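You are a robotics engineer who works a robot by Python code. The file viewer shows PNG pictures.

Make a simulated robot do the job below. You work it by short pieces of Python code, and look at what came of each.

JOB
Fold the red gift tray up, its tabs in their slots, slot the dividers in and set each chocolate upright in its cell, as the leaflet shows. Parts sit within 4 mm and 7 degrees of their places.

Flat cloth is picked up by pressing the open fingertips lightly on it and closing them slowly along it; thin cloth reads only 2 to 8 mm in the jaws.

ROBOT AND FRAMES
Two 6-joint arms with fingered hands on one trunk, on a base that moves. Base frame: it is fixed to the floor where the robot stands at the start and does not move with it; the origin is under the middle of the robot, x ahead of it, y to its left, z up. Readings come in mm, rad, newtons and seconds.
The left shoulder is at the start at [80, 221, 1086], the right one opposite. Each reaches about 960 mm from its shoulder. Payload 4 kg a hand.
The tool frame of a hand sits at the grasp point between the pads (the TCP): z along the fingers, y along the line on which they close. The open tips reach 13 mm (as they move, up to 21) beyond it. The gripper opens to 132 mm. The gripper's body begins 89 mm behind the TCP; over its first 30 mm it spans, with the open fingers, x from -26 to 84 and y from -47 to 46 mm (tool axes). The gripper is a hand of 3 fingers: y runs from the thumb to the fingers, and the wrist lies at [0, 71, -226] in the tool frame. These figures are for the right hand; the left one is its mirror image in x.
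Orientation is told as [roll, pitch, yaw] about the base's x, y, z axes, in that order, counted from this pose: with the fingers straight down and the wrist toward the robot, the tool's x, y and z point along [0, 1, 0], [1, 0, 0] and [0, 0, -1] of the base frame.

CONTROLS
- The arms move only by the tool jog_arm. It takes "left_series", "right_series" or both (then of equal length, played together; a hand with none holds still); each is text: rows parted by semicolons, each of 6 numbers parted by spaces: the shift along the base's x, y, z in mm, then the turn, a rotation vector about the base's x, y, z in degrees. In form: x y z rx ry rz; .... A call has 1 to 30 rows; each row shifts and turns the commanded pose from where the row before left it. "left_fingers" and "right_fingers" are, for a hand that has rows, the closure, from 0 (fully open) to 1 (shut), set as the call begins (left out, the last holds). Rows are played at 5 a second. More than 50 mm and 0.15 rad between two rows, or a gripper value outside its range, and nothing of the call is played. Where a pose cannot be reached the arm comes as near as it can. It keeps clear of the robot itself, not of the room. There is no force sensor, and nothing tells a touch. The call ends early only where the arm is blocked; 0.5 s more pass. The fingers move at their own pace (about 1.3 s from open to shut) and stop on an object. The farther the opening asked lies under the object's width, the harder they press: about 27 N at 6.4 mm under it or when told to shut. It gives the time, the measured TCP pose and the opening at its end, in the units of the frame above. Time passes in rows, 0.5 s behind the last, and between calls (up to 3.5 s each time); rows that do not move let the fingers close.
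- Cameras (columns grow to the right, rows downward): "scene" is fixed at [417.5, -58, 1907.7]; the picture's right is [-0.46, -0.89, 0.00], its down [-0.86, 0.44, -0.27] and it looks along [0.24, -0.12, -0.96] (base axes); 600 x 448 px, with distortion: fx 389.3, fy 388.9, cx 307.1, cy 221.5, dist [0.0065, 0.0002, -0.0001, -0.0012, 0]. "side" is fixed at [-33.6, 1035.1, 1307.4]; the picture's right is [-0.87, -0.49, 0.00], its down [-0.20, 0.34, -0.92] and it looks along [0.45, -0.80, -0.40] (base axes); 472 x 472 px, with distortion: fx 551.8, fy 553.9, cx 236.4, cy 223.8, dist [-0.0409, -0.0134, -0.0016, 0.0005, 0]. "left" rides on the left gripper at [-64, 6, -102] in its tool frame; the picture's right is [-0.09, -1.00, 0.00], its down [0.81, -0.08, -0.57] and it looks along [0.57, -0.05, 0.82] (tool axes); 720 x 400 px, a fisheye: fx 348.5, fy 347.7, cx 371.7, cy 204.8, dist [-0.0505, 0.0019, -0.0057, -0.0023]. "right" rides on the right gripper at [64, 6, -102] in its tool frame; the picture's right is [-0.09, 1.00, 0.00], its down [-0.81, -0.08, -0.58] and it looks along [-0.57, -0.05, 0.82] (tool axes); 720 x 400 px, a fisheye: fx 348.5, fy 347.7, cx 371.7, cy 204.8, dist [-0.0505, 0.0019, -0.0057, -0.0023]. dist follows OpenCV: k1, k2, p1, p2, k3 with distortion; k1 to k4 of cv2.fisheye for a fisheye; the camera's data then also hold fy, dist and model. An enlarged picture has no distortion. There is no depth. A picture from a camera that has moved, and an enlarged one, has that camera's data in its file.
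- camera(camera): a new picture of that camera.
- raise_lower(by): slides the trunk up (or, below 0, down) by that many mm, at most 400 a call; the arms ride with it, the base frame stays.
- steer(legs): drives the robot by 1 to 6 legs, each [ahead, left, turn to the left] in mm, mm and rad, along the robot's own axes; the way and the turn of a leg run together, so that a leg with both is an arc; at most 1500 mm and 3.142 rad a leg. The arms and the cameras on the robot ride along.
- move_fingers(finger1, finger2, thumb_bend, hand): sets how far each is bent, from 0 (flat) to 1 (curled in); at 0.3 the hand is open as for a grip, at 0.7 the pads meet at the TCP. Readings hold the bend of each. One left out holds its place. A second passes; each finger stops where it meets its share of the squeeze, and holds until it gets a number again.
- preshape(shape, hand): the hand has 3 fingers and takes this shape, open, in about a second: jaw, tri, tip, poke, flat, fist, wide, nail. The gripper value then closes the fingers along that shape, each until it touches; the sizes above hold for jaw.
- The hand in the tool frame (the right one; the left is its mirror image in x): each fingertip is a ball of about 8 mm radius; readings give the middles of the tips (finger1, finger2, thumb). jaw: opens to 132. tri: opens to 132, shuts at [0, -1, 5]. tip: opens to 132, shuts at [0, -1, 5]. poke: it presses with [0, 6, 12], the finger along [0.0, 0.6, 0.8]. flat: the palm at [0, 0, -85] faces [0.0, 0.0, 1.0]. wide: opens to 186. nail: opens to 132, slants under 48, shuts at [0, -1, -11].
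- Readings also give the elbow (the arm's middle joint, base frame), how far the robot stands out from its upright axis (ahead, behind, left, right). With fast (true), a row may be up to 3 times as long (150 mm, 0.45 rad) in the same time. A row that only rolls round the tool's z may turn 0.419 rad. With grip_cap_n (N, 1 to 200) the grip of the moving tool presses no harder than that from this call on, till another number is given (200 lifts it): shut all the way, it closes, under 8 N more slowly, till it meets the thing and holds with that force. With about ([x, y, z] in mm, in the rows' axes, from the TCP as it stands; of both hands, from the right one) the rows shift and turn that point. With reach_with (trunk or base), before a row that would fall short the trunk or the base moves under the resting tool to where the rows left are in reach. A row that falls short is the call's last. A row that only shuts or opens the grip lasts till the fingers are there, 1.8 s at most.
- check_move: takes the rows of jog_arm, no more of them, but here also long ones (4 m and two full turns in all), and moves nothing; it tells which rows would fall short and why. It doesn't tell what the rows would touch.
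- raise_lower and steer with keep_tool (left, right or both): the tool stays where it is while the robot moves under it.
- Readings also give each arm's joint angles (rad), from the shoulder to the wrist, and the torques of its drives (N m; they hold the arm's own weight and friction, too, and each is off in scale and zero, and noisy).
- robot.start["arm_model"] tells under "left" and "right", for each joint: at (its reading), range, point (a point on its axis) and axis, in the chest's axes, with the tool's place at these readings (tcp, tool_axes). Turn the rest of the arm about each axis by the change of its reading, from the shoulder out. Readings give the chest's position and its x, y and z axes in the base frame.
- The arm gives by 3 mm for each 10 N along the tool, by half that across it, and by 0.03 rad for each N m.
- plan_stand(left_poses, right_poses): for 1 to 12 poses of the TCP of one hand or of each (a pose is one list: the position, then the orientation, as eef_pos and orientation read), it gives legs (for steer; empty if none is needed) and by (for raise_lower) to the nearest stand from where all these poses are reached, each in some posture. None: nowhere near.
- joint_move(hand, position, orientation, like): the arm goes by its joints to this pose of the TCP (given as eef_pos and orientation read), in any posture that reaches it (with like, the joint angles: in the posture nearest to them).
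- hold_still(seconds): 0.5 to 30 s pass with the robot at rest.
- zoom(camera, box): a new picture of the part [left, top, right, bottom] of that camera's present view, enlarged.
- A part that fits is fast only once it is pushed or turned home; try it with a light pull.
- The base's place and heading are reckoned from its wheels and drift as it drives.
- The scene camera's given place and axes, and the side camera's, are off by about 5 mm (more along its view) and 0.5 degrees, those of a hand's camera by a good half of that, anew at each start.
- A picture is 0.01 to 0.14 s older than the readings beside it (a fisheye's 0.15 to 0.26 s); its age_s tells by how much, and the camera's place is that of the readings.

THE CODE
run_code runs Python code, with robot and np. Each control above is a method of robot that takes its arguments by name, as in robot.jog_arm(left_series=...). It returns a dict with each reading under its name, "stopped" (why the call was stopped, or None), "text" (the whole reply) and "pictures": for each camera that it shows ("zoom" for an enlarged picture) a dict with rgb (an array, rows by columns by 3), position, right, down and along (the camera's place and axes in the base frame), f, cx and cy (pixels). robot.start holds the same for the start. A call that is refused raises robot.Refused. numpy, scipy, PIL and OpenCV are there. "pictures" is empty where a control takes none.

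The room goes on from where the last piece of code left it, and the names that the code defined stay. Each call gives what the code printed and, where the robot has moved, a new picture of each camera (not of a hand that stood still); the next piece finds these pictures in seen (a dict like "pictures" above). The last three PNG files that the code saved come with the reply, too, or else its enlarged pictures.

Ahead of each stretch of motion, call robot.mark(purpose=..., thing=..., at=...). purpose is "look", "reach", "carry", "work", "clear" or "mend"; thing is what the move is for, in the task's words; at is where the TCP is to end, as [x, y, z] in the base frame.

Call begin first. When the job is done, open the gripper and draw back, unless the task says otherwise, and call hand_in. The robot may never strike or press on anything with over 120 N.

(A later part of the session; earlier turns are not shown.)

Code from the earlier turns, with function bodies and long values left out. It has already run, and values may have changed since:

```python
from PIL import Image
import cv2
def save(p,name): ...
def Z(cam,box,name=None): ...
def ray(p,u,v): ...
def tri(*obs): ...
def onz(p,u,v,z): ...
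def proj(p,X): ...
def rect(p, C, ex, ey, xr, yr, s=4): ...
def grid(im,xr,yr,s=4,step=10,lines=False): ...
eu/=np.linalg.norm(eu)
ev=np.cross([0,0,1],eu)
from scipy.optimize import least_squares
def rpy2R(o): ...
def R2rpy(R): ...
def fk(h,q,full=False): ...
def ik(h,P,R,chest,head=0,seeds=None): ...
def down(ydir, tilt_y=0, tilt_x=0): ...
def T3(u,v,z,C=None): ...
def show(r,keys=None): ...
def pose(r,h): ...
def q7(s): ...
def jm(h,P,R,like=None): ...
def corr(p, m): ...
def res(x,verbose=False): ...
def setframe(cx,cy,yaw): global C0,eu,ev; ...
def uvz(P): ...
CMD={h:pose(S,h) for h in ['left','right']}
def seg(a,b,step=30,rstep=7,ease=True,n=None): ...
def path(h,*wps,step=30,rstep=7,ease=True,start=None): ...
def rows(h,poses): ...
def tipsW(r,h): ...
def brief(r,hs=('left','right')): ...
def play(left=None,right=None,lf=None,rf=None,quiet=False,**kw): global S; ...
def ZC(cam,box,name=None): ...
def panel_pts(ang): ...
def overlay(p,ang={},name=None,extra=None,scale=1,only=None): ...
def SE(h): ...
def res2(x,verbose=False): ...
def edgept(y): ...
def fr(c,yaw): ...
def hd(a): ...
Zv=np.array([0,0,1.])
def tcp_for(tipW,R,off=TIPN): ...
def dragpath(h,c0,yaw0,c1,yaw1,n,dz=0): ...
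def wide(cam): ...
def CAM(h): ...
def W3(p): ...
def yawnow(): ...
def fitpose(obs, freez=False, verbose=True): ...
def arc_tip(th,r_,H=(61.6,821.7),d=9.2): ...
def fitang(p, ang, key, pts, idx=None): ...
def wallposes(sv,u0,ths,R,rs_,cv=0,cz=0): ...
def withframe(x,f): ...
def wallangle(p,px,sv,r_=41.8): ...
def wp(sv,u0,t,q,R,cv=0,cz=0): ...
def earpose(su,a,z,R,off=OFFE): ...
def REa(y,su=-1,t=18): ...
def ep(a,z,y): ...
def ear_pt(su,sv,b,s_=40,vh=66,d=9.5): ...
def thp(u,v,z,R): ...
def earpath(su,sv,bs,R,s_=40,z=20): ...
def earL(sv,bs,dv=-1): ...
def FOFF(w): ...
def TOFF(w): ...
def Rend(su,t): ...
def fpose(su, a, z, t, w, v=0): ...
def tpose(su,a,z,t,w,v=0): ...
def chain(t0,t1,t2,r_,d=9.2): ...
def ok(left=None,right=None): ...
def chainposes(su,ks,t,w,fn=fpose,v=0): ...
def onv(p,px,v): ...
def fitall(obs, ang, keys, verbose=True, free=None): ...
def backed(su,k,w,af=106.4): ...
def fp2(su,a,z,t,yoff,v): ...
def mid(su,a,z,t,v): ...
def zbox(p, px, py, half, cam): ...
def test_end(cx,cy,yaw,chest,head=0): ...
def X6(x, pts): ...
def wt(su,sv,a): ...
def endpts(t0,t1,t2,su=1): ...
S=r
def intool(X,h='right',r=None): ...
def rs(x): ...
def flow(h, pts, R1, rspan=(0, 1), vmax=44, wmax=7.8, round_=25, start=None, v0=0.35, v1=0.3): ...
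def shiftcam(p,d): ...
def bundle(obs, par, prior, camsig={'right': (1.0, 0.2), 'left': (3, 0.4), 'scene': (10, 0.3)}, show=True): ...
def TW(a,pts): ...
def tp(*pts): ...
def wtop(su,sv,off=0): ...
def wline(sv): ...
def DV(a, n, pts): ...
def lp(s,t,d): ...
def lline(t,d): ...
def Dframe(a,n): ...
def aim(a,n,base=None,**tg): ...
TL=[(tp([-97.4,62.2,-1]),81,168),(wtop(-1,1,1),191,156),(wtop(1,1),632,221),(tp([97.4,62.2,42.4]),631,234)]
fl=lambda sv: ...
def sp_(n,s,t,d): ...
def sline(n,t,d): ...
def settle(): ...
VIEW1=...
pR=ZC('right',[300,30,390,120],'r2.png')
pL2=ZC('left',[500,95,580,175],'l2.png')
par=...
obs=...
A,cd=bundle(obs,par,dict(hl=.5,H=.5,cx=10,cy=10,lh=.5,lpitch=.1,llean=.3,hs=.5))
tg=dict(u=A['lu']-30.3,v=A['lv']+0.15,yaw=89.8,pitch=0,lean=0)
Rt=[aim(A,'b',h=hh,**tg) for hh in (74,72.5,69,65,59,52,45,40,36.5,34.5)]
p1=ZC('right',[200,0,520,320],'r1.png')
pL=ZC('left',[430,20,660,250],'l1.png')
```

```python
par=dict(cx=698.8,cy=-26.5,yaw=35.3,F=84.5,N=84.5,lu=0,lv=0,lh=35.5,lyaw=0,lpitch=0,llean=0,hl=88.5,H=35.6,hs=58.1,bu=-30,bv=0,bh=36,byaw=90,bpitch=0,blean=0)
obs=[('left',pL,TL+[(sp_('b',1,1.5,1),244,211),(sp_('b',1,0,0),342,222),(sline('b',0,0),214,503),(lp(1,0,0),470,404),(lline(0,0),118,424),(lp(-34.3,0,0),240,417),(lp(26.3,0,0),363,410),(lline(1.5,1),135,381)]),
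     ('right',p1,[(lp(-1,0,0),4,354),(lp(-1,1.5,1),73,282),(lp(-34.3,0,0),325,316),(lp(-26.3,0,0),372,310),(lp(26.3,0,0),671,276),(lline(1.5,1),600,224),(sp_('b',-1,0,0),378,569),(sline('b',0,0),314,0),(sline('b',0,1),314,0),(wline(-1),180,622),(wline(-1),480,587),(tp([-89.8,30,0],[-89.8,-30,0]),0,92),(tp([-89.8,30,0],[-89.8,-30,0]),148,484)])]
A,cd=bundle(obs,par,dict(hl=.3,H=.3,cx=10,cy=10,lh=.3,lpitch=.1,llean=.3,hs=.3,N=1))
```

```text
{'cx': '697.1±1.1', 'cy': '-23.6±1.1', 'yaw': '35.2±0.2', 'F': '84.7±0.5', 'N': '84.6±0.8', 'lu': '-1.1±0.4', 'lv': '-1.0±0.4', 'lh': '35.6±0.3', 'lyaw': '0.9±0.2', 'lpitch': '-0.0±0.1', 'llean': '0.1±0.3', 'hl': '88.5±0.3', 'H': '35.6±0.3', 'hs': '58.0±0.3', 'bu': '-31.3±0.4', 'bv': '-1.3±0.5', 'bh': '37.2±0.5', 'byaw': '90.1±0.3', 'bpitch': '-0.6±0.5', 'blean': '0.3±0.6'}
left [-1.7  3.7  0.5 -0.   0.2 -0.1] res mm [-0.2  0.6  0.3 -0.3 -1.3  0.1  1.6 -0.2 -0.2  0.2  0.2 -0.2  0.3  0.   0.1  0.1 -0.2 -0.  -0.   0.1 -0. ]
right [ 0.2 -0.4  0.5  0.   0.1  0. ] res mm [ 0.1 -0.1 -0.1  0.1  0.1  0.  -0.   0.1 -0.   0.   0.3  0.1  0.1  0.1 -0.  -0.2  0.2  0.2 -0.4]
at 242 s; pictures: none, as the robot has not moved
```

```python
Pr,Rr=CMD['right']
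play(right=[(Pr+0.8*eu+1.0*ev-1.2*Zv,Rr),(Pr+0.8*eu+1.2*ev-2.2*Zv,Rr)])
Pr,Rr=CMD['right']
robot.mark(purpose='clear',thing='second short divider',at=[float(x) for x in Pr+60*Zv])
play(right=[(Pr+1.5*Zv,Rr)],rf=1-26/185)
settle()
p1=ZC('right',[130,100,430,400],'r1.png')
p2=ZC('right',[340,100,640,400],'r2.png')
pL=ZC('left',[470,90,690,310],'l1.png')
```

```text
right uvz [-31.7 -30.5 851.7] err [-1.  -0.7  1.8] rerr [-0.1 -0.1 -0. ] w 0.0 tips [[11.7, 8.1, 5.2], [-12.2, 6.0, 5.6], [-0.3, -8.0, 3.9]] 
    tipsUVZ [[-23.5, -18.5, 847.4], [-24.9, -42.4, 846.6], [-39.3, -30.9, 847.0]] tq [0.25, 15.69, 1.0, 9.94, 0.44, 0.3, -0.07]
t 242.8 stopped None [] chest [197.4, 8.3, 1480.2]
right uvz [-32.  -28.9 851.6] err [-1.2  0.8  0.2] rerr [-0.2  0.   0.1] w 6.8 tips [[11.0, 10.5, 5.3], [-11.6, 9.8, 4.8], [-0.2, -11.4, 4.3]] 
    tipsUVZ [[-21.3, -17.6, 847.5], [-21.4, -40.2, 847.8], [-42.9, -29.4, 846.2]] tq [0.65, 16.5, 0.92, 11.03, 0.5, 0.19, 0.03]
t 243.9 stopped None [] chest [197.9, 8.5, 1480.0]
at 244 s; pictures: scene, right, side, r1.png, r2.png, l1.png
```

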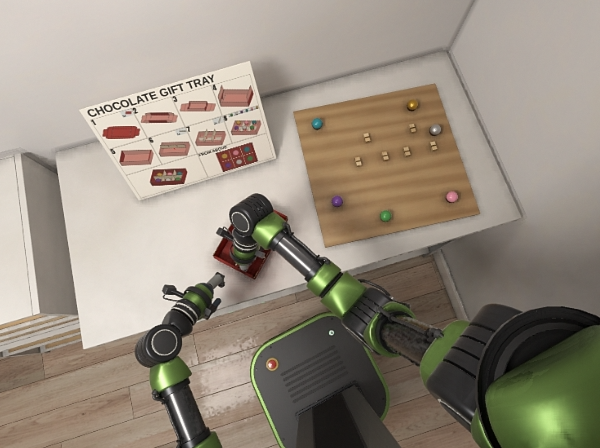

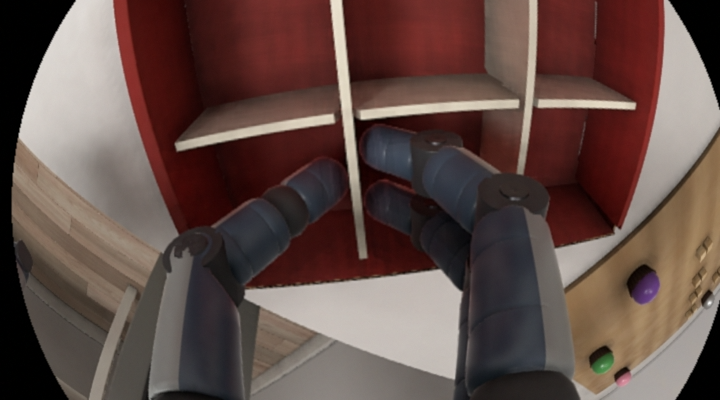

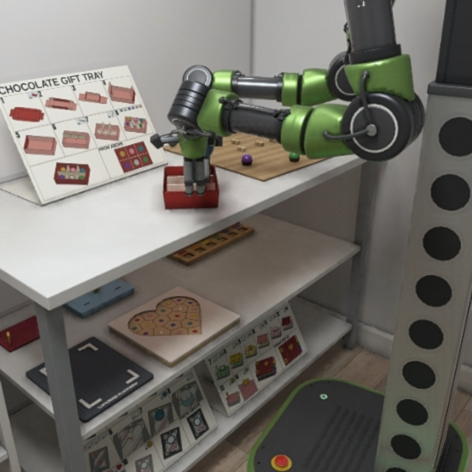

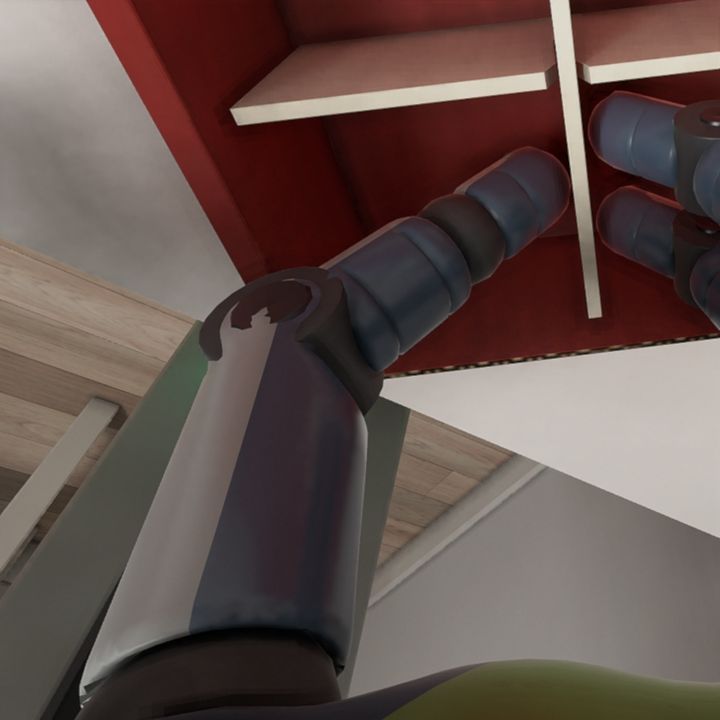

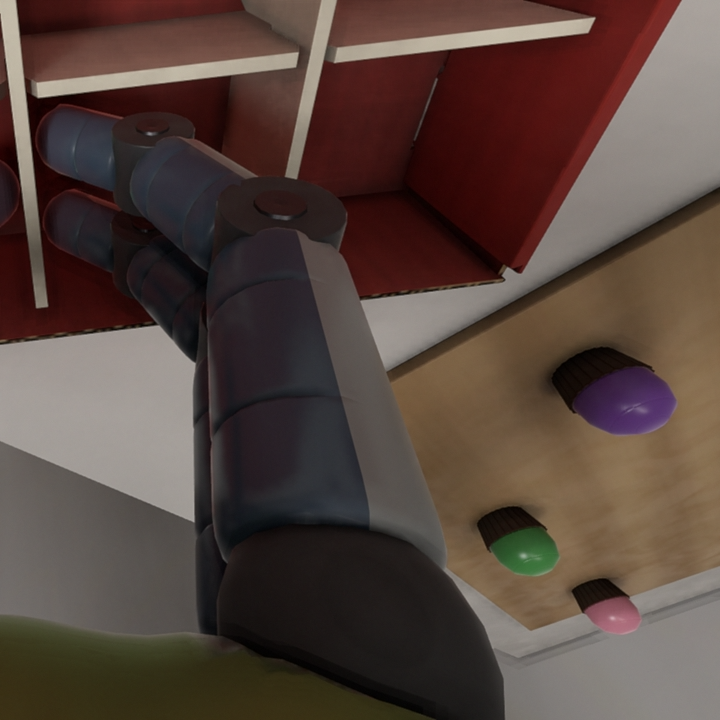

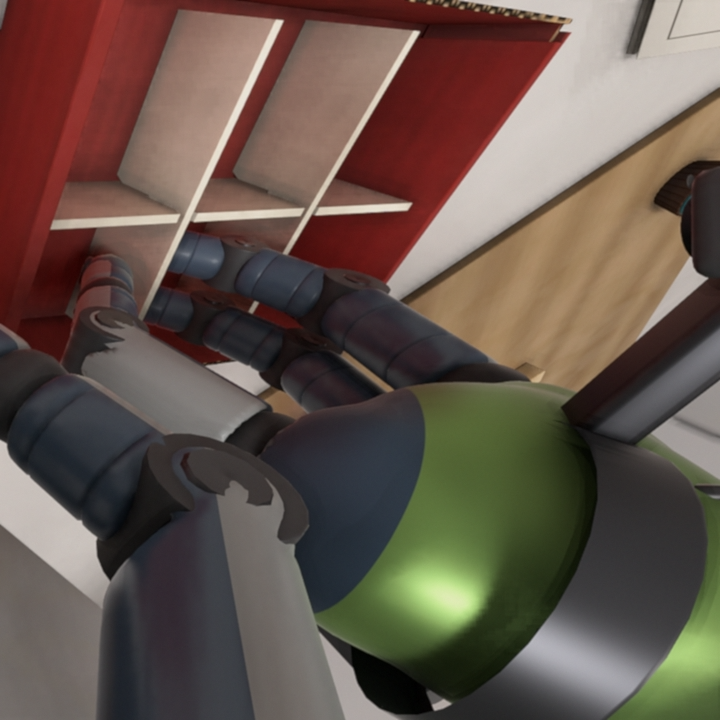

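```python
r=robot.camera(camera='right'); print([k for k in r.keys()]); print(r['text'][:600])
p1=ZC('right',[130,100,430,400],'r1.png')
p2=ZC('right',[340,100,640,400],'r2.png')
pP=ZC('right',[610,250,680,320],'r3.png')
```

```text
['stopped', 'text', 'taken', 'pictures']
taken
at 244 s; pictures: r1.png, r2.png, r3.png
```

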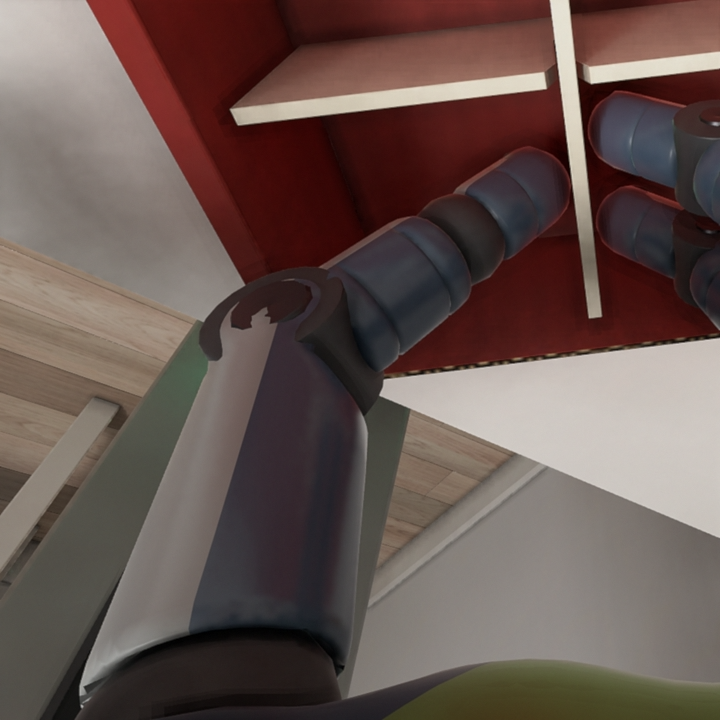

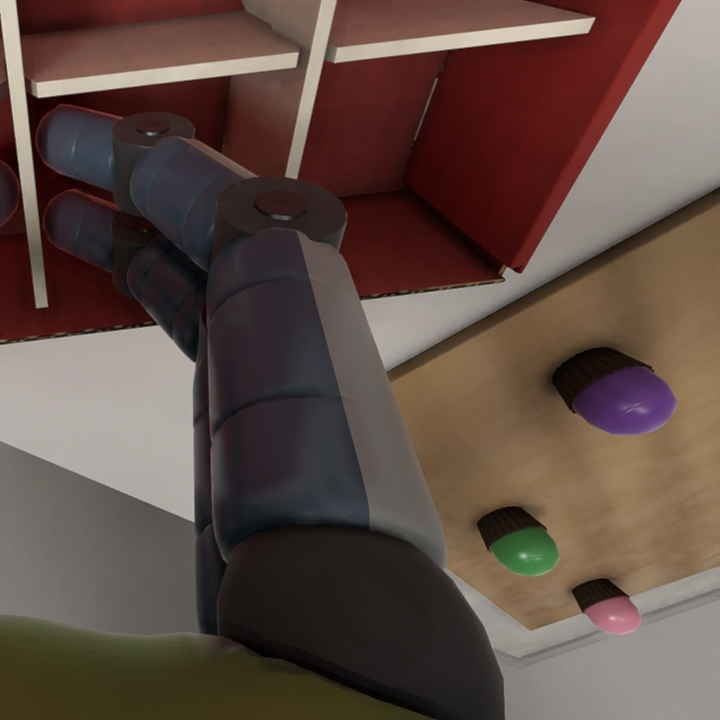

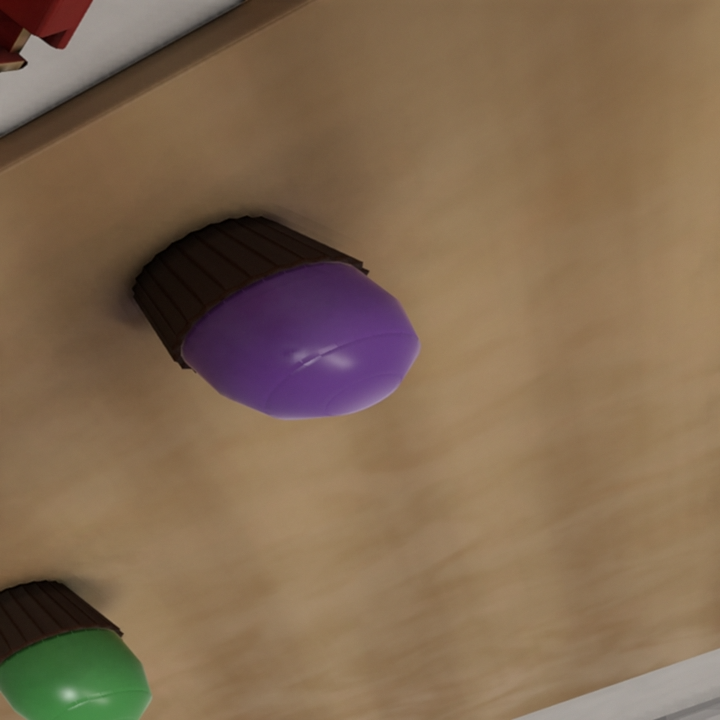

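```python
def ontoolx(p,px,py,x0,r=None):
    P,R=pose(S if r is None else r,'right'); o,d=ray(p,px,py); o=(o-P)@R; d=d@R; return o+d*(x0-o[0])/d[0]
print('finger tip',ontoolx(p2,74,140,11.5),'dip pin',ontoolx(p2,153,124,21.5),'pip pin',ontoolx(p2,280,202,22.5))
print('dip cyl edges',ontoolx(p2,112,130,20.5),ontoolx(p2,194,130,20.5),'pip',ontoolx(p2,217,213,21.5),ontoolx(p2,347,210,21.5))
print('thumb tip',ontoolx(p1,532,183,0),'dip',ontoolx(p1,458,236,0),'pip pin',ontoolx(p1,272,303,11))
# chocolate profile: use purple seen from right (pP) and left cameras
pQ=ZC('left',[575,195,655,275],'l2.png')
pS2=Z('scene',[322,187,352,217],'s1.png')
pD=Z('side',[237,150,257,170],'s2.png')
```

```text
finger tip [11.5  11.13  5.96] dip pin [ 21.5   26.94 -10.69] pip pin [ 22.5   40.04 -42.86]
dip cyl edges [20.5  18.93 -9.63] [ 20.5   34.53 -12.91] pip [ 21.5   31.14 -42.93] [ 21.5   48.82 -44.74]
thumb tip [  0.   -12.27   7.32] dip [  0.   -25.41 -11.41] pip pin [ 11.   -44.94 -40.99]
at 244 s; pictures: l2.png, s1.png, s2.png
```

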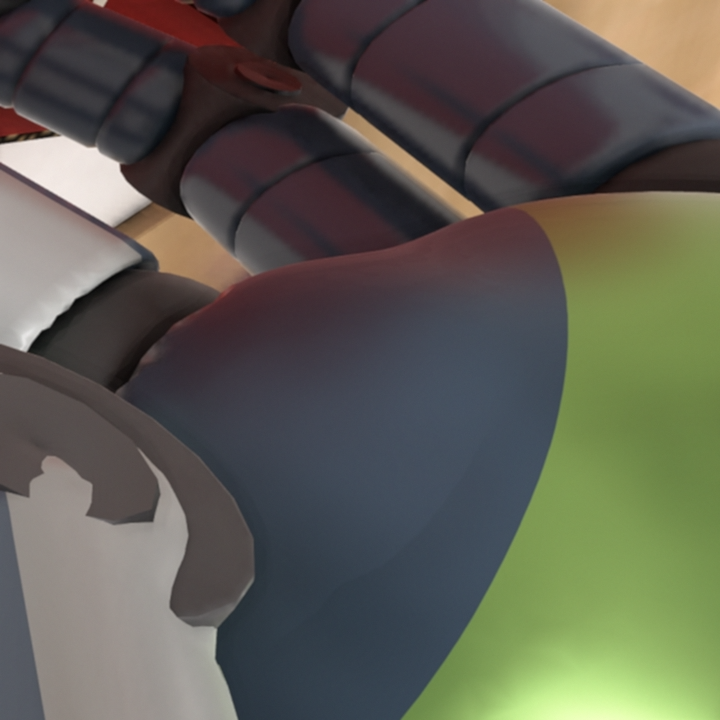

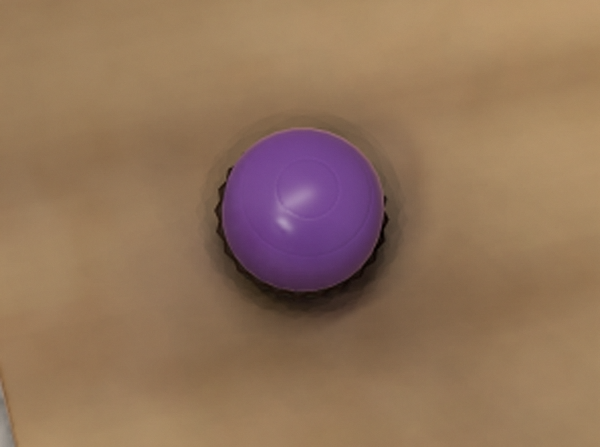

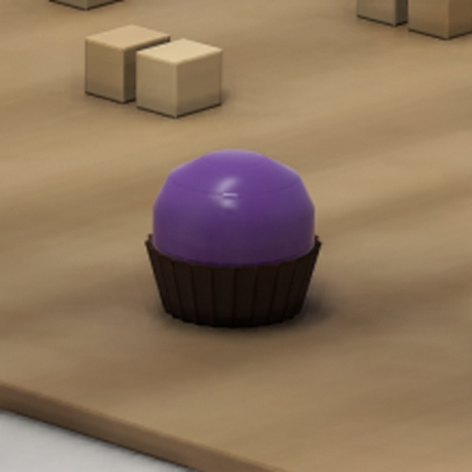

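```python
pz=ZC('right',[160,0,560,400])
for nm,tipy,dip,pip,tip_,ip,mcp in [('30.7',23,(527,287),(641,355),-23.8,(237,385),(88,440)),('24.1',20.6,(510,286),(622,355),-21,(246,385),(102,437)),('17.2',17.7,(500,285),(611,353),-17.9,(258,383),(113,433))]:
    print(nm,tipy,ontoolx(pz,*dip,21.5).round(1),ontoolx(pz,*pip,22.5).round(1),'| thumb',tip_,ontoolx(pz,*ip,0).round(1),ontoolx(pz,*mcp,11).round(1))
Xp=np.array([684,-288,843.])
for p in (pS2,pD):
    d=(Xp-np.array(p['position']))@np.array(p['along']); print('mm/px',d/p['f'],'elev',np.degrees(np.arcsin((p['position'][2]-843)/np.linalg.norm(Xp-p['position']))))
k=((Xp-np.array(pD['position']))@np.array(pD['along']))/pD['f']
print('dome',162*k,'rim',176*k,'bottom',143*k)
o=onz(pD,232,325,826.7); print(o)
```

```text
30.7 23 [ 21.5  38.1 -14.1] [ 22.5  48.6 -45.2] | thumb -23.8 [  0.  -35.3 -12.6] [ 11.  -53.  -42.8]
24.1 20.6 [ 21.5  34.7 -12.8] [ 22.5  45.7 -44.7] | thumb -21 [  0.  -32.8 -12.9] [ 11.  -50.5 -42.2]
17.2 17.7 [ 21.5  32.6 -11.8] [ 22.5  44.3 -43.9] | thumb -17.9 [  0.  -29.7 -12.5] [ 11.  -48.8 -41.3]
mm/px 0.19318973148676455 elev 71.70436280809561
mm/px 0.1904541233853115 elev 17.14688428358113
dome 30.853567988420465 rim 33.51992571581483 bottom 27.234939644099544
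[ 700.66 -314.65  826.7 ]
at 244 s; pictures: 491_zoom.png
```

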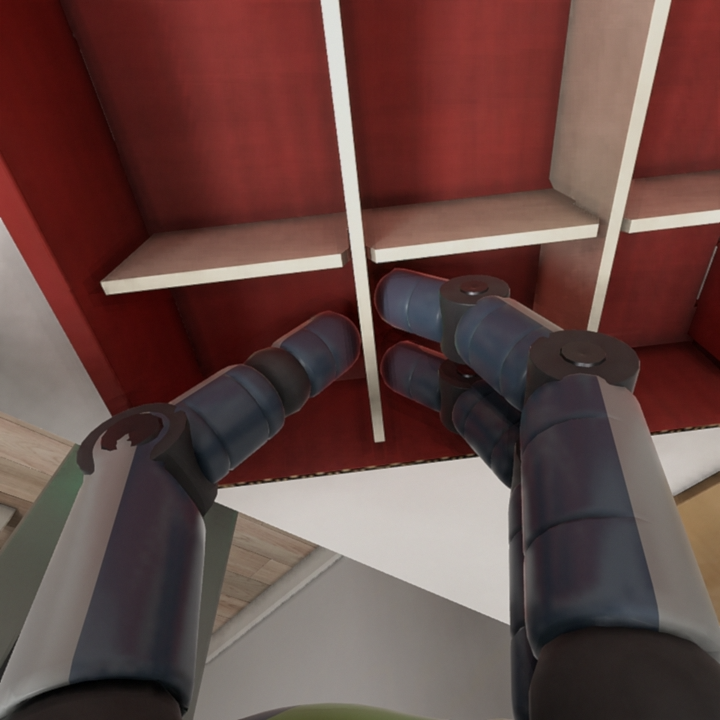

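```python
prof=np.array([(13.6,0),(16.7,12.7),(15.4,12.8),(15.4,19.7),(12.6,25.3),(6,29.6),(0,30.6)])
def dchoc(P):
    P=np.atleast_2d(P); q=np.stack([np.hypot(P[:,0],P[:,1]),P[:,2]],1); best=np.full(len(P),1e9)
    for a,b in zip(prof[:-1],prof[1:]):
        t=np.clip(((q-a)@(b-a))/((b-a)@(b-a)),0,1); best=np.minimum(best,np.linalg.norm(q-a-t[:,None]*(b-a),axis=1))
    return best
def digit(x,y):
    # spheres (x,y,z,r) along a digit, tool frame; y>0 finger, y<0 thumb
    a=abs(y)
    if y>0: P=[(a,5,8),(a+14.5-0.15*(a-18),-12-0.3*(a-18),8.6),(a+26.3-0.2*(a-18),-44,10)]; sg=1
    else: P=[(a,4.2,8),(a+11.9,-12.7,8.8),(a+30,-42,11)]; sg=-1
    P=np.array(P); o=[P[0]+(P[1]-P[0])*t for t in np.linspace(0,1,10)]+[P[1]+(P[2]-P[1])*t for t in np.linspace(0.1,.6,5)]; o=np.array(o)
    return np.c_[np.full(len(o),x),sg*o[:,0],o[:,1],o[:,2]]
BOX=[((-88.5,-1.5,0),(88.5,1.5,35.6)),((-31.8,-58,0),(-28.8,58,35.6)),((28.8,-58,0),(31.8,58,35.6)),((90.5,-62,0),(97.4,62,42.6)),((-97.4,-62,0),(-90.5,62,42.6)),((-95,63.6,0),(95,66,41)),((-95,-66,0),(95,-63.6,41))]
def dtray(Sx):
    d=1e9
    for lo,hi in BOX: d=min(d,(np.linalg.norm(np.maximum(0,np.maximum(np.array(lo)-Sx[:,:3],Sx[:,:3]-np.array(hi))),axis=1)-Sx[:,3]).min())
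    return d
from scipy.optimize import brentq
def Ruv(th,ty,tx):
    # tool axes in (u,v,up); th: thumb heading from +v toward -u (like world heading minus yaw)
    a=np.radians(th); y=-np.array([-np.sin(a),np.cos(a),0]); return down(y,ty,tx)
def grip(mode,zc,ty,tx,sink=0.8):
    # returns chocolate base centre in tool frame and tips' y
    R=Ruv(0,ty,tx); xs={'3':[12,-12],'f1':[12],'f2':[-12]}[mode]; x0=0 if mode=='3' else xs[0]/2
    def ys(yc):
        c=np.array([x0,yc,4.6]); W=lambda x,y,z:(np.array([x,y,z])-c)@R.T+[0,0,zc]
        return [brentq(lambda y:dchoc(W(x,y,5))[0]-8+sink,yc+11.5,yc+45) for x in xs],brentq(lambda y:dchoc(W(0,y,4.2))[0]-8+sink,yc-45,yc-15)
    yc=0
    for _ in range(4): f,t=ys(yc); yc-=(np.mean(f)+t+0.5)/2
    f,t=ys(yc); return np.array([x0,yc,4.6]),xs,f,t
def mindrop(cell,mode,zc,th,ty,tx,off,op=2.5,clr=1.0,g=None):
    c,xs,f,t=g or grip(mode,zc,ty,tx); R=Ruv(th,ty,tx)
    Sx=np.concatenate([digit(x,y+op) for x,y in zip(xs,f)]+[digit(0,t-op)])
    W=np.c_[(Sx[:,:3]-c)@R.T+[cell[0]+off[0],cell[1]+off[1],zc],Sx[:,3]]
    lo,hi=0,30
    if dtray(W)>=clr: return 0
    for _ in range(8):
        m=(lo+hi)/2
        if dtray(W+[0,0,m,0])>=clr: hi=m
        else: lo=m
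    return hi
CELL={'gold':(-61.2,31),'pink':(0,31),'teal':(61.2,31),'purple':(-61.2,-31),'silver':(0,-31),'green':(61.2,-31)}
import time; t0=time.time()
for mode in ('3','f1','f2'):
  for zc in (23,26):
    G={ty:grip(mode,zc,ty,0) for ty in (-8,0,8)}
    print(mode,zc,np.round(G[0][0],1),np.round(G[0][2],1),round(G[0][3],1))
    out=[]
    for nm,cell in CELL.items():
        best=min((mindrop(cell,mode,zc,th,ty,0,off,g=G[ty]),th,ty,off) for th in range(0,91,10) for ty in G for off in [(0,0),(1.4,1.4),(-1.4,1.4),(1.4,-1.4),(-1.4,-1.4)])
        out.append((nm,round(best[0],1),)+best[1:])
    print('   ',out)
print(time.time()-t0)
```

```text
3 23 [0.  1.3 4.6] [19.8 19.8] -20.3
    [('gold', 17.5, 40, -8, (1.4, -1.4)), ('pink', 17.5, 40, -8, (-1.4, -1.4)), ('teal', 19.0, 40, -8, (-1.4, -1.4)), ('purple', 18.5, 40, -8, (1.4, -1.4)), ('silver', 17.1, 40, -8, (0, 0)), ('green', 19.0, 40, -8, (-1.4, -1.4))]
3 26 [0.  1.5 4.6] [18.1 18.1] -18.6
    [('gold', 13.4, 40, 0, (-1.4, 1.4)), ('pink', 13.4, 40, 0, (-1.4, 1.4)), ('teal', 13.6, 40, -8, (-1.4, -1.4)), ('purple', 13.1, 40, -8, (1.4, -1.4)), ('silver', 13.1, 40, -8, (-1.4, -1.4)), ('green', 13.6, 40, -8, (-1.4, -1.4))]
f1 23 [ 6.  -0.5  4.6] [20.7] -21.2
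    [('gold', 12.3, 30, 0, (0, 0)), ('pink', 11.4, 30, 0, (0, 0)), ('teal', 12.7, 30, 0, (-1.4, 1.4)), ('purple', 12.1, 30, 0, (1.4, 1.4)), ('silver', 12.1, 30, 0, (-1.4, 1.4)), ('green', 12.1, 30, 0, (-1.4, 1.4))]
f1 26 [ 6.  -0.5  4.6] [19.1] -19.6
    [('gold', 7.4, 30, 0, (0, 0)), ('pink', 6.7, 30, 0, (0, 0)), ('teal', 7.6, 30, 0, (-1.4, 1.4)), ('purple', 7.0, 30, 0, (1.4, 1.4)), ('silver', 7.0, 30, 0, (-1.4, 1.4)), ('green', 7.0, 30, 0, (-1.4, 1.4))]
f2 23 [-6.  -0.5  4.6] [20.7] -21.2
    [('gold', 13.8, 50, 0, (0, 0)), ('pink', 12.4, 60, 0, (0, 0)), ('teal', 13.8, 50, 0, (0, 0)), ('purple', 13.1, 50, 0, (0, 0)), ('silver', 12.4, 60, 0, (0, 0)), ('green', 13.1, 50, 0, (0, 0))]
f2 26 [-6.  -0.5  4.6] [19.1] -19.6
    [('gold', 9.0, 50, 0, (0, 0)), ('pink', 7.7, 60, 0, (0, 0)), ('teal', 9.0, 50, 0, (0, 0)), ('purple', 8.7, 50, 0, (0, 0)), ('silver', 7.7, 60, 0, (0, 0)), ('green', 8.7, 50, 0, (0, 0))]
19.82298707962036
at 244 s; pictures: none, as the robot has not moved
```

```python
def sdchoc(P):
    P=np.atleast_2d(P); d=dchoc(P); r_=np.hypot(P[:,0],P[:,1]); zz=[0,12.7,12.8,19.7,25.3,29.6,30.6]; rr=[13.6,16.7,15.4,15.4,12.6,6,0]
    ins=(P[:,2]>0)&(P[:,2]<30.6)&(r_<np.interp(P[:,2],zz,rr)); return np.where(ins,-d,d)
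def fitchoc(obs,X0,freez=False,show=True):
    rays=[ray(p,*q) for p,L in obs for q in L]
    def rs(x):
        c=np.array([x[0],x[1],x[2] if freez else X0[2]]); o_=[]
        for o,d in rays:
            t=((c+[0,0,16]-o)@d)+np.linspace(-22,22,89); o_.append(sdchoc(o+t[:,None]*d-c).min())
        return np.array(o_)
    s=least_squares(rs,list(X0[:3 if freez else 2]),diff_step=None,x_scale=1,jac='3-point',loss='soft_l1',f_scale=.5)
    X=np.array([s.x[0],s.x[1],s.x[2] if freez else X0[2]])
    if show: print('choc',X.round(1),'res',s.fun.round(1) if len(s.fun)<14 else (np.abs(s.fun).mean().round(2),len(s.fun)))
    return X
def drawchoc(p,X,name,col=(0,255,255)):
    im=p['rgb'].copy(); a=np.linspace(0,2*np.pi,60)
    pts=np.concatenate([np.c_[r_*np.cos(a),r_*np.sin(a),np.full(60,z)] for r_,z in prof])+X
    hull=cv2.convexHull(proj(p,pts).astype(np.float32)); cv2.polylines(im,[(hull*16).astype(np.int32)],True,col,1,cv2.LINE_AA,4)
    ring=proj(p,np.c_[6*np.cos(a),6*np.sin(a),np.full(60,29.6)]+X); cv2.polylines(im,[(ring*16).astype(np.int32)],True,col,1,cv2.LINE_AA,4)
    Image.fromarray(im).save(name)
ZB=826.4
sc=robot.camera(camera='scene')['pictures']['scene']; sc2=dict(sc); sc2['position']=np.array(sc['position'])+[-8,7,-6.5]
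CH={}
for nm,px in dict(gold=(412,104),silver=(435,129.5),teal=(317.5,123.5),purple=(337,201.5),green=(385.5,215.5),pink=(452,196.5)).items():
    X=onz(sc2,*px,ZB+20); CH[nm]=np.array([X[0],X[1],ZB])
print({k:v.round(0).tolist() for k,v in CH.items()})
print('green',fitchoc([(VIEW1['green'],[(430,362),(300,448),(190,397),(410,303),(134,290),(250,206)])],CH['green']))
print('gold',fitchoc([(VIEW1['gold'],[(229,340),(270,430),(430,504),(265,268),(594,400),(500,268)])],CH['gold']))
print('teal',fitchoc([(VIEW1['teal'],[(255,350),(270,420),(375,465),(500,400),(400,147),(535,200)])],CH['teal']))
print('purple',fitchoc([(pP,[(419,340),(300,419),(400,303),(230,392),(134,290),(245,216)])],CH['purple']))
ch=np.array([197.5,8,1480.])
for dz in (0,-130):
    print('trunk',dz)
    for nm,X in CH.items():
        o=[]
        for th in (-15,0,20,40,65):
            q=[q for q in ik('right',X+[0,0,30],down(-hd(th)),ch+[0,0,dz],-0.011,seeds=[[0.3,.3,1.2,.5,-1.2,2]]) if q[4]<0]
            if q: o.append((th,q[0][[2,4,5]].round(2).tolist()))
        print('  ',nm,o)
    for nm in('purple','teal'):
        print('  cell',nm,[q.round(2).tolist() for q in ik('right',T3(*CELL[nm],905),down(-hd(65)),ch+[0,0,dz],-0.011,seeds=[[0.3,.3,1.2,.5,-1.2,2]])])
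    print('  left',[q.round(2).tolist() for q in ik('left',*CMD['left'],ch+[0,0,dz],-0.011)])
```

```text
{'gold': [852.0, -642.0, 826.0], 'silver': [746.0, -658.0, 826.0], 'teal': [926.0, -353.0, 826.0], 'purple': [681.0, -287.0, 826.0], 'green': [582.0, -389.0, 826.0], 'pink': [543.0, -587.0, 826.0]}
choc [ 583.2 -391.6  826.4] res [ 0.  -0.1 -0.1 -0.2 -0.2  0.1]
green [ 583.19 -391.6   826.4 ]
choc [ 851.4 -645.   826.4] res [-0.1  0.2 -0.1 -0.   0.   0.1]
gold [ 851.42 -645.02  826.4 ]
choc [ 930.7 -355.2  826.4] res [-0.   0.3 -0.4  0.1  0.1  0. ]
teal [ 930.74 -355.18  826.4 ]
choc [ 684.  -293.4  826.4] res [ 0.1  0.7 -0.1 -0.5  0.2  0.1]
purple [ 684.01 -293.37  826.4 ]
trunk 0
   gold []
   silver [(-15, [0.55, -0.72, 2.28]), (0, [0.3, -0.78, 1.86])]
   teal [(0, [0.31, -0.48, 2.67])]
   purple [(0, [1.71, -0.94, 2.87]), (20, [1.68, -1.07, 2.41]), (40, [1.63, -1.27, 2.04]), (65, [1.54, -1.54, 1.66])]
   green [(-15, [1.85, -0.95, 2.75]), (0, [1.84, -1.06, 2.4]), (20, [1.79, -1.28, 2.02]), (40, [1.73, -1.51, 1.72]), (65, [1.65, -1.78, 1.39])]
   pink [(-15, [1.53, -1.13, 2.24]), (0, [1.48, -1.28, 1.97]), (20, [1.39, -1.49, 1.67]), (40, [1.3, -1.7, 1.39]), (65, [1.18, -1.91, 1.03])]
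  cell purple [[-0.44, -0.03, 1.79, 0.46, -1.22, 2.4]]
  cell teal [[-0.21, 0.23, 1.47, 0.57, -1.29, 2.16]]
  left [[-0.02, -0.38, 2.0, -2.26, 1.07, -1.15], [-0.02, -0.38, 2.0, 0.89, -1.07, 1.99]]
trunk -130
   gold [(-15, [0.58, -0.86, 2.59]), (0, [0.41, -0.91, 2.21])]
   silver [(-15, [1.13, -1.14, 2.54]), (0, [1.06, -1.24, 2.25]), (20, [0.92, -1.4, 1.9]), (40, [0.71, -1.55, 1.56])]
   teal [(0, [1.06, -1.03, 2.87]), (20, [0.99, -1.12, 2.44]), (40, [0.86, -1.25, 2.06]), (65, [0.57, -1.42, 1.61])]
   purple [(0, [2.05, -1.32, 2.94]), (20, [2.02, -1.42, 2.57]), (40, [1.97, -1.58, 2.25]), (65, [1.88, -1.83, 1.9])]
   green [(-15, [2.2, -1.33, 2.84]), (0, [2.18, -1.42, 2.56]), (20, [2.13, -1.59, 2.24]), (40, [2.07, -1.8, 1.97])]
   pink [(-15, [1.86, -1.46, 2.42]), (0, [1.82, -1.59, 2.19]), (20, [1.74, -1.78, 1.91]), (40, [1.65, -1.98, 1.64])]
  cell purple [[-0.44, 0.06, 2.08, 0.43, -1.57, 2.57]]
  cell teal [[-0.21, 0.3, 1.76, 0.55, -1.6, 2.35]]
  left [[-0.02, -0.33, 2.35, -2.37, 1.34, -0.83], [-0.02, -0.33, 2.35, 0.77, -1.34, 2.31]]
at 244 s; pictures: none, as the robot has not moved
```

```python
CH.update(green=np.array([583.2,-391.6,ZB]),gold=np.array([851.4,-645,ZB]),teal=np.array([929.5,-355,ZB]),purple=np.array([683,-290.5,ZB]))
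CH['silver']+=[0,-3,0]; CH['pink']+=[1,-3,0]
GC=np.array([6,-0.5,4.6])   # pinch centre in the tool
def tcp_choc(X,R,zc=26): return np.array(X)+[0,0,zc]-R@GC
Pr,Rr=CMD['right']
Rd=down(-hd(55)); Pa=tcp_choc(CH['purple'],Rd)+40*Zv
up=[(Pr+6*Zv,Rr),(Pr+20*Zv,Rr),(Pr+38*Zv,Rr)]
Rt=up+flow('right',[Pr+62*Zv,Pa+[0,20,10],Pa],Rd,(0.02,0.97),start=up[-1],v0=0.6,round_=20)
print(len(Rt)); ok(right=Rt)
robot.mark(purpose='reach',thing='purple chocolate',at=[float(x) for x in Pa-40*Zv])
play(right=Rt,grip_cap_n=5)
r=robot.move_fingers(finger1=0.58,finger2=0.95,thumb_bend=0.58,hand='right'); S=r; print(r['right_fingertips'],r['right_bend'])
p1=ZC('right',[200,0,520,320],'r1.png')
pL=ZC('left',[600,170,700,290],'l1.png')
pS=Z('scene',[205,190,300,285],'s1.png')
```

```text
15
right uvz [ 201.9 -168.4  896.6] err [ 1.1 -0.4 -0.4] rerr [ 0.2 -0.1  0.2] w 26.6 tips [[11.8, 21.0, 5.7], [-11.5, 20.3, 5.7], [-0.2, -22.8, 4.4]] 
    tipsUVZ [[220.2, -184.1, 890.8], [198.0, -191.3, 890.9], [194.0, -147.0, 892.3]] tq [0.23, 12.62, 1.1, 12.1, 0.59, 0.4, 0.09]
t 247.7 stopped None [] chest [197.6, 6.8, 1480.5]
[[12.3, 28.6, 3.9], [-12.2, 5.4, -1.7], [-0.9, -31.8, 3.6]] [0.57, 0.73, 0.57]
at 249 s; pictures: scene, right, side, r1.png, l1.png, s1.png
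```

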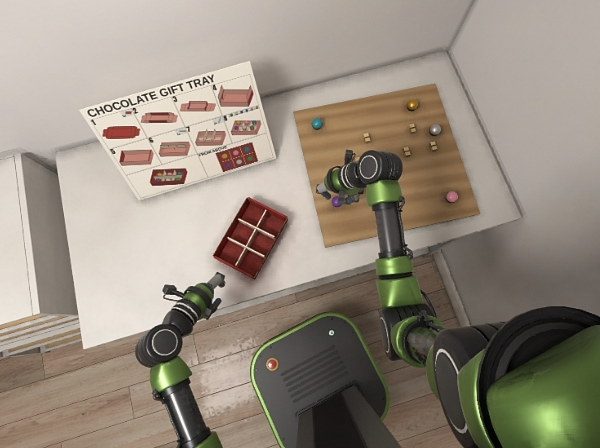

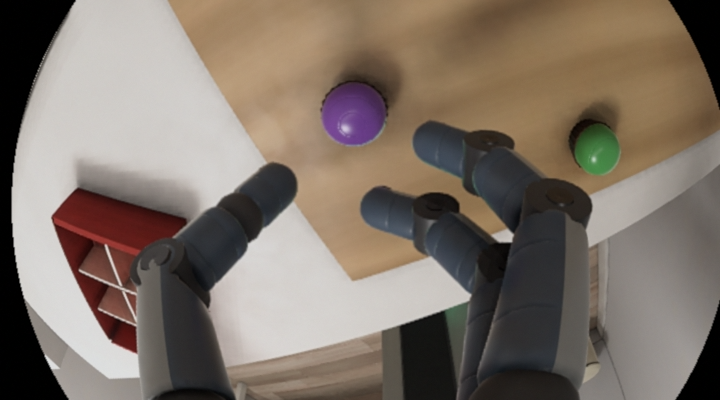

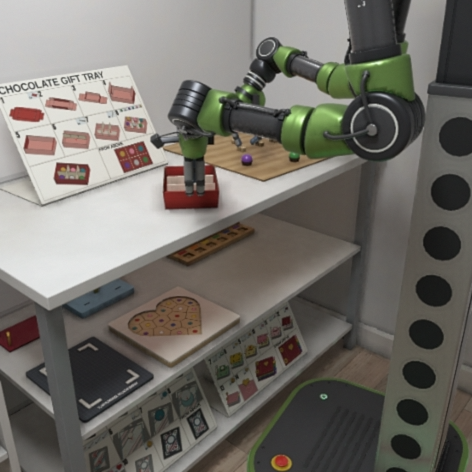

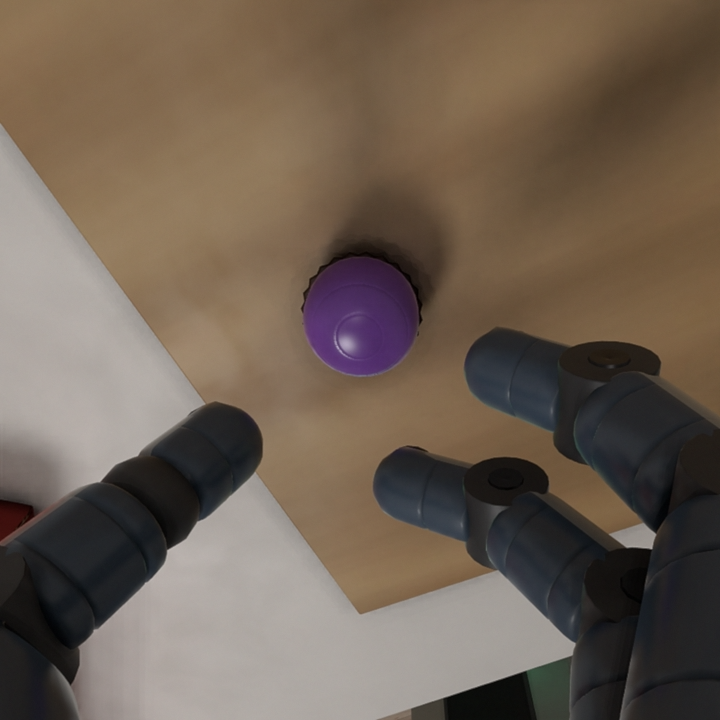

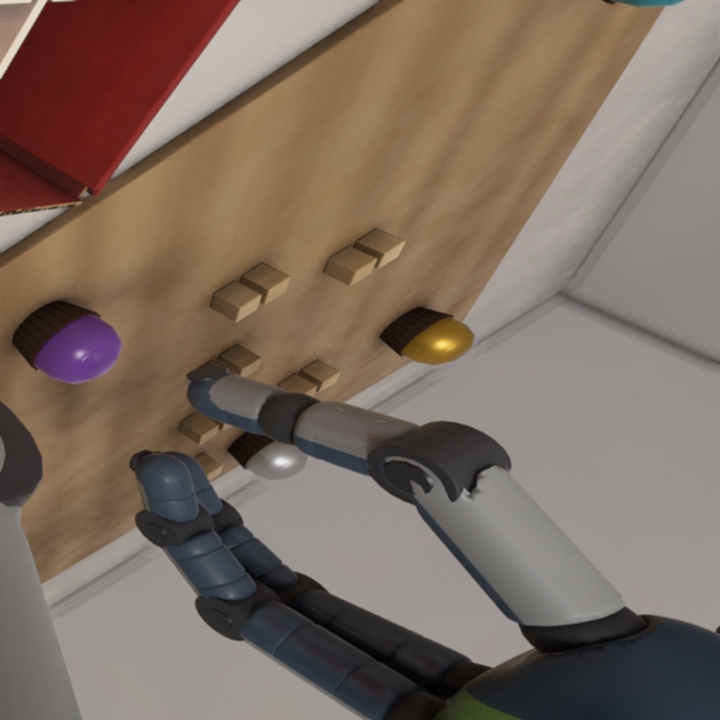

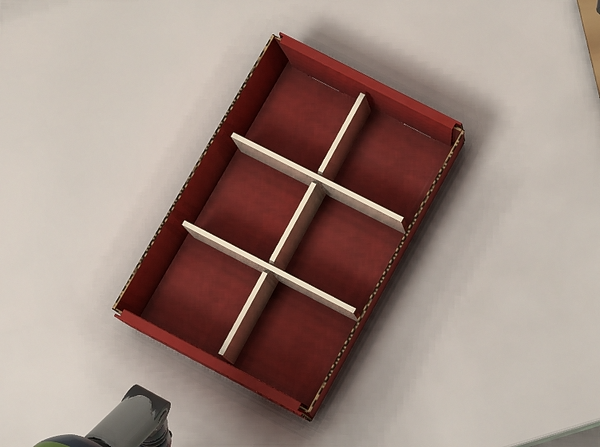

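```python
p2=ZC('right',[200,0,520,320],'r1.png')
X=fitchoc([(p1,[(304,318),(361,376),(419,320),(320,358),(403,358),(361,252)])],CH['purple']); print(intool(X))
```

```text
choc [ 685.  -287.1  826.4] res [-0.3  0.1 -0.2 -0.1 -0.  -0.1]
[[ 5.15 -4.85 70.2 ]]
at 249 s; pictures: r1.png
```

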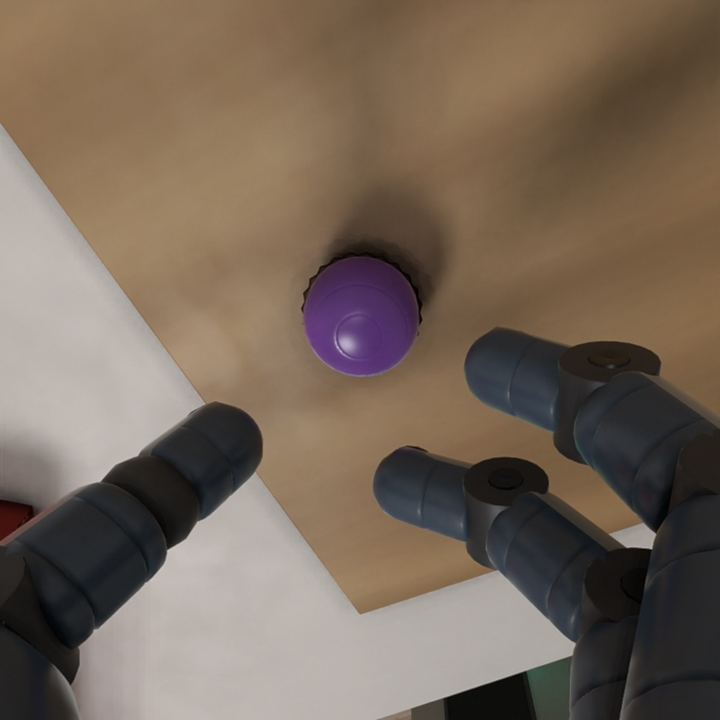

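```python
CH['purple']=X
def recenter(X,zc=26,gc=None):
    gc=GC if gc is None else gc
    P,R=pose(S,'right'); Pc,Rc=CMD['right']; t=np.array(X)+[0,0,zc]-R@gc; return Pc+(t-P)*[1,1,0]+[0,0,t[2]-Pc[2]]
Pg=recenter(X); Rd=CMD['right'][1]; print(Pg)
play(right=[(Pg+34*Zv,Rd),(Pg+28*Zv,Rd)],grip_cap_n=25)
r=robot.move_fingers(finger2=1.0,hand='right'); S=r; print(r['right_fingertips'],r['right_bend'])
p1=ZC('right',[200,0,520,320],'r1.png')
```

```text
[ 679.55 -283.32  857.01]
right uvz [ 200.8 -164.2  885.1] err [ 2.3 -0.1  0.1] rerr [0.1 0.  0.3] w 46.2 tips [[12.3, 28.6, 3.9], [-11.7, -19.9, -25.4], [-0.9, -31.8, 3.6]] 
    tipsUVZ [[222.2, -186.9, 881.2], [183.0, -149.6, 910.5], [189.1, -134.7, 881.5]] tq [0.52, 12.77, 1.38, 12.17, 0.79, 0.37, 0.02]
t 250.1 stopped None [] chest [197.5, 6.8, 1480.5]
[[12.3, 28.6, 3.9], [-11.3, -21.6, -43.5], [-0.9, -31.8, 3.6]] [0.57, 1.0, 0.57]
at 251 s; pictures: scene, right, side, r1.png
```

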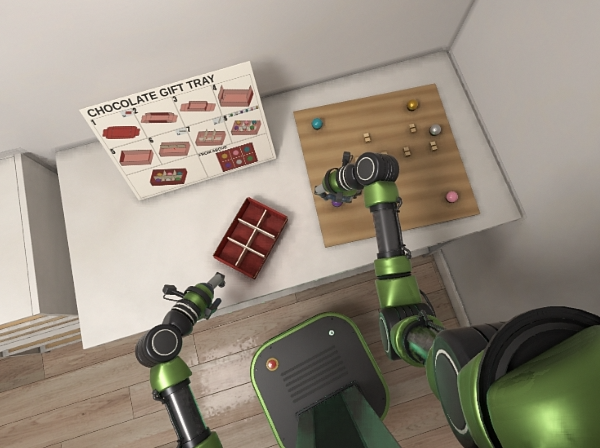

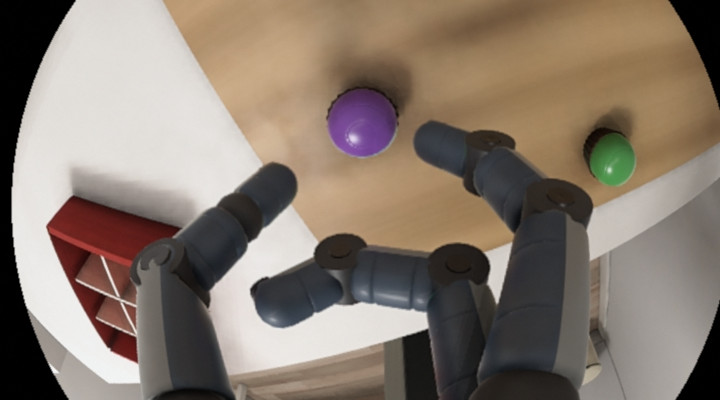

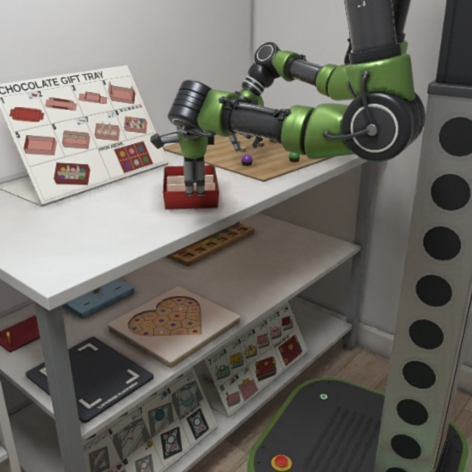

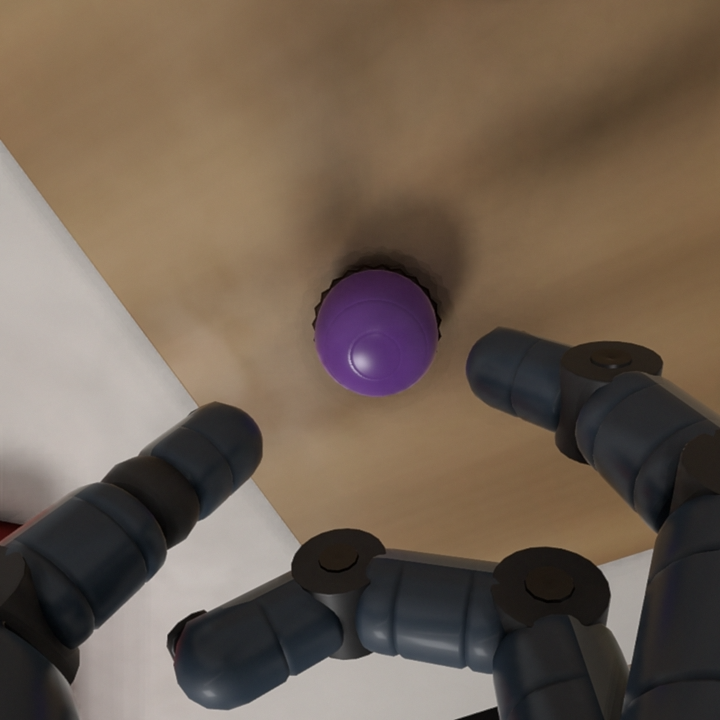

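```python
X=fitchoc([(p1,[(315,337),(378,396),(438,337),(334,380),(420,378),(378,264)])],CH['purple']); print(intool(X))
Pg=recenter(X,25.5); print(Pg)
Rt=seg(CMD['right'],(Pg,Rd),n=3); ok(right=Rt)
play(right=Rt,grip_cap_n=6)
p0=ZC('right',[250,60,470,280],'r0.png')
r=robot.move_fingers(finger1=0.7,thumb_bend=0.7,hand='right'); S=r; print(r['right_fingertips'],r['right_bend'],r['right_grip_width'])
p1=ZC('right',[250,60,470,280],'r1.png')
pL=ZC('left',[585,205,645,265],'l1.png')
```

```text
choc [ 684.5 -288.2  826.4] res [-0.3 -0.1 -0.2 -0.1 -0.1 -0.3]
[[ 4.74  0.29 58.8 ]]
[ 678.05 -283.17  856.51]
right uvz [ 198.4 -164.1  857.8] err [0.9 1.1 1.3] rerr [0.1 0.  0.3] w 46.2 tips [[12.3, 28.6, 3.9], [-12.3, -21.3, -44.1], [-0.9, -31.8, 3.6]] 
    tipsUVZ [[219.8, -186.8, 853.9], [179.6, -148.4, 901.9], [186.7, -134.6, 854.2]] tq [0.35, 12.29, 1.04, 11.68, 0.79, 0.4, 0.03]
t 252.2 stopped None [] chest [197.6, 6.8, 1480.5]
[[12.4, 20.6, 7.7], [-12.3, -21.3, -44.1], [0.2, -19.8, 6.2]] [0.61, 1.0, 0.66] 28.2
at 253 s; pictures: scene, right, side, r0.png, r1.png, l1.png
```

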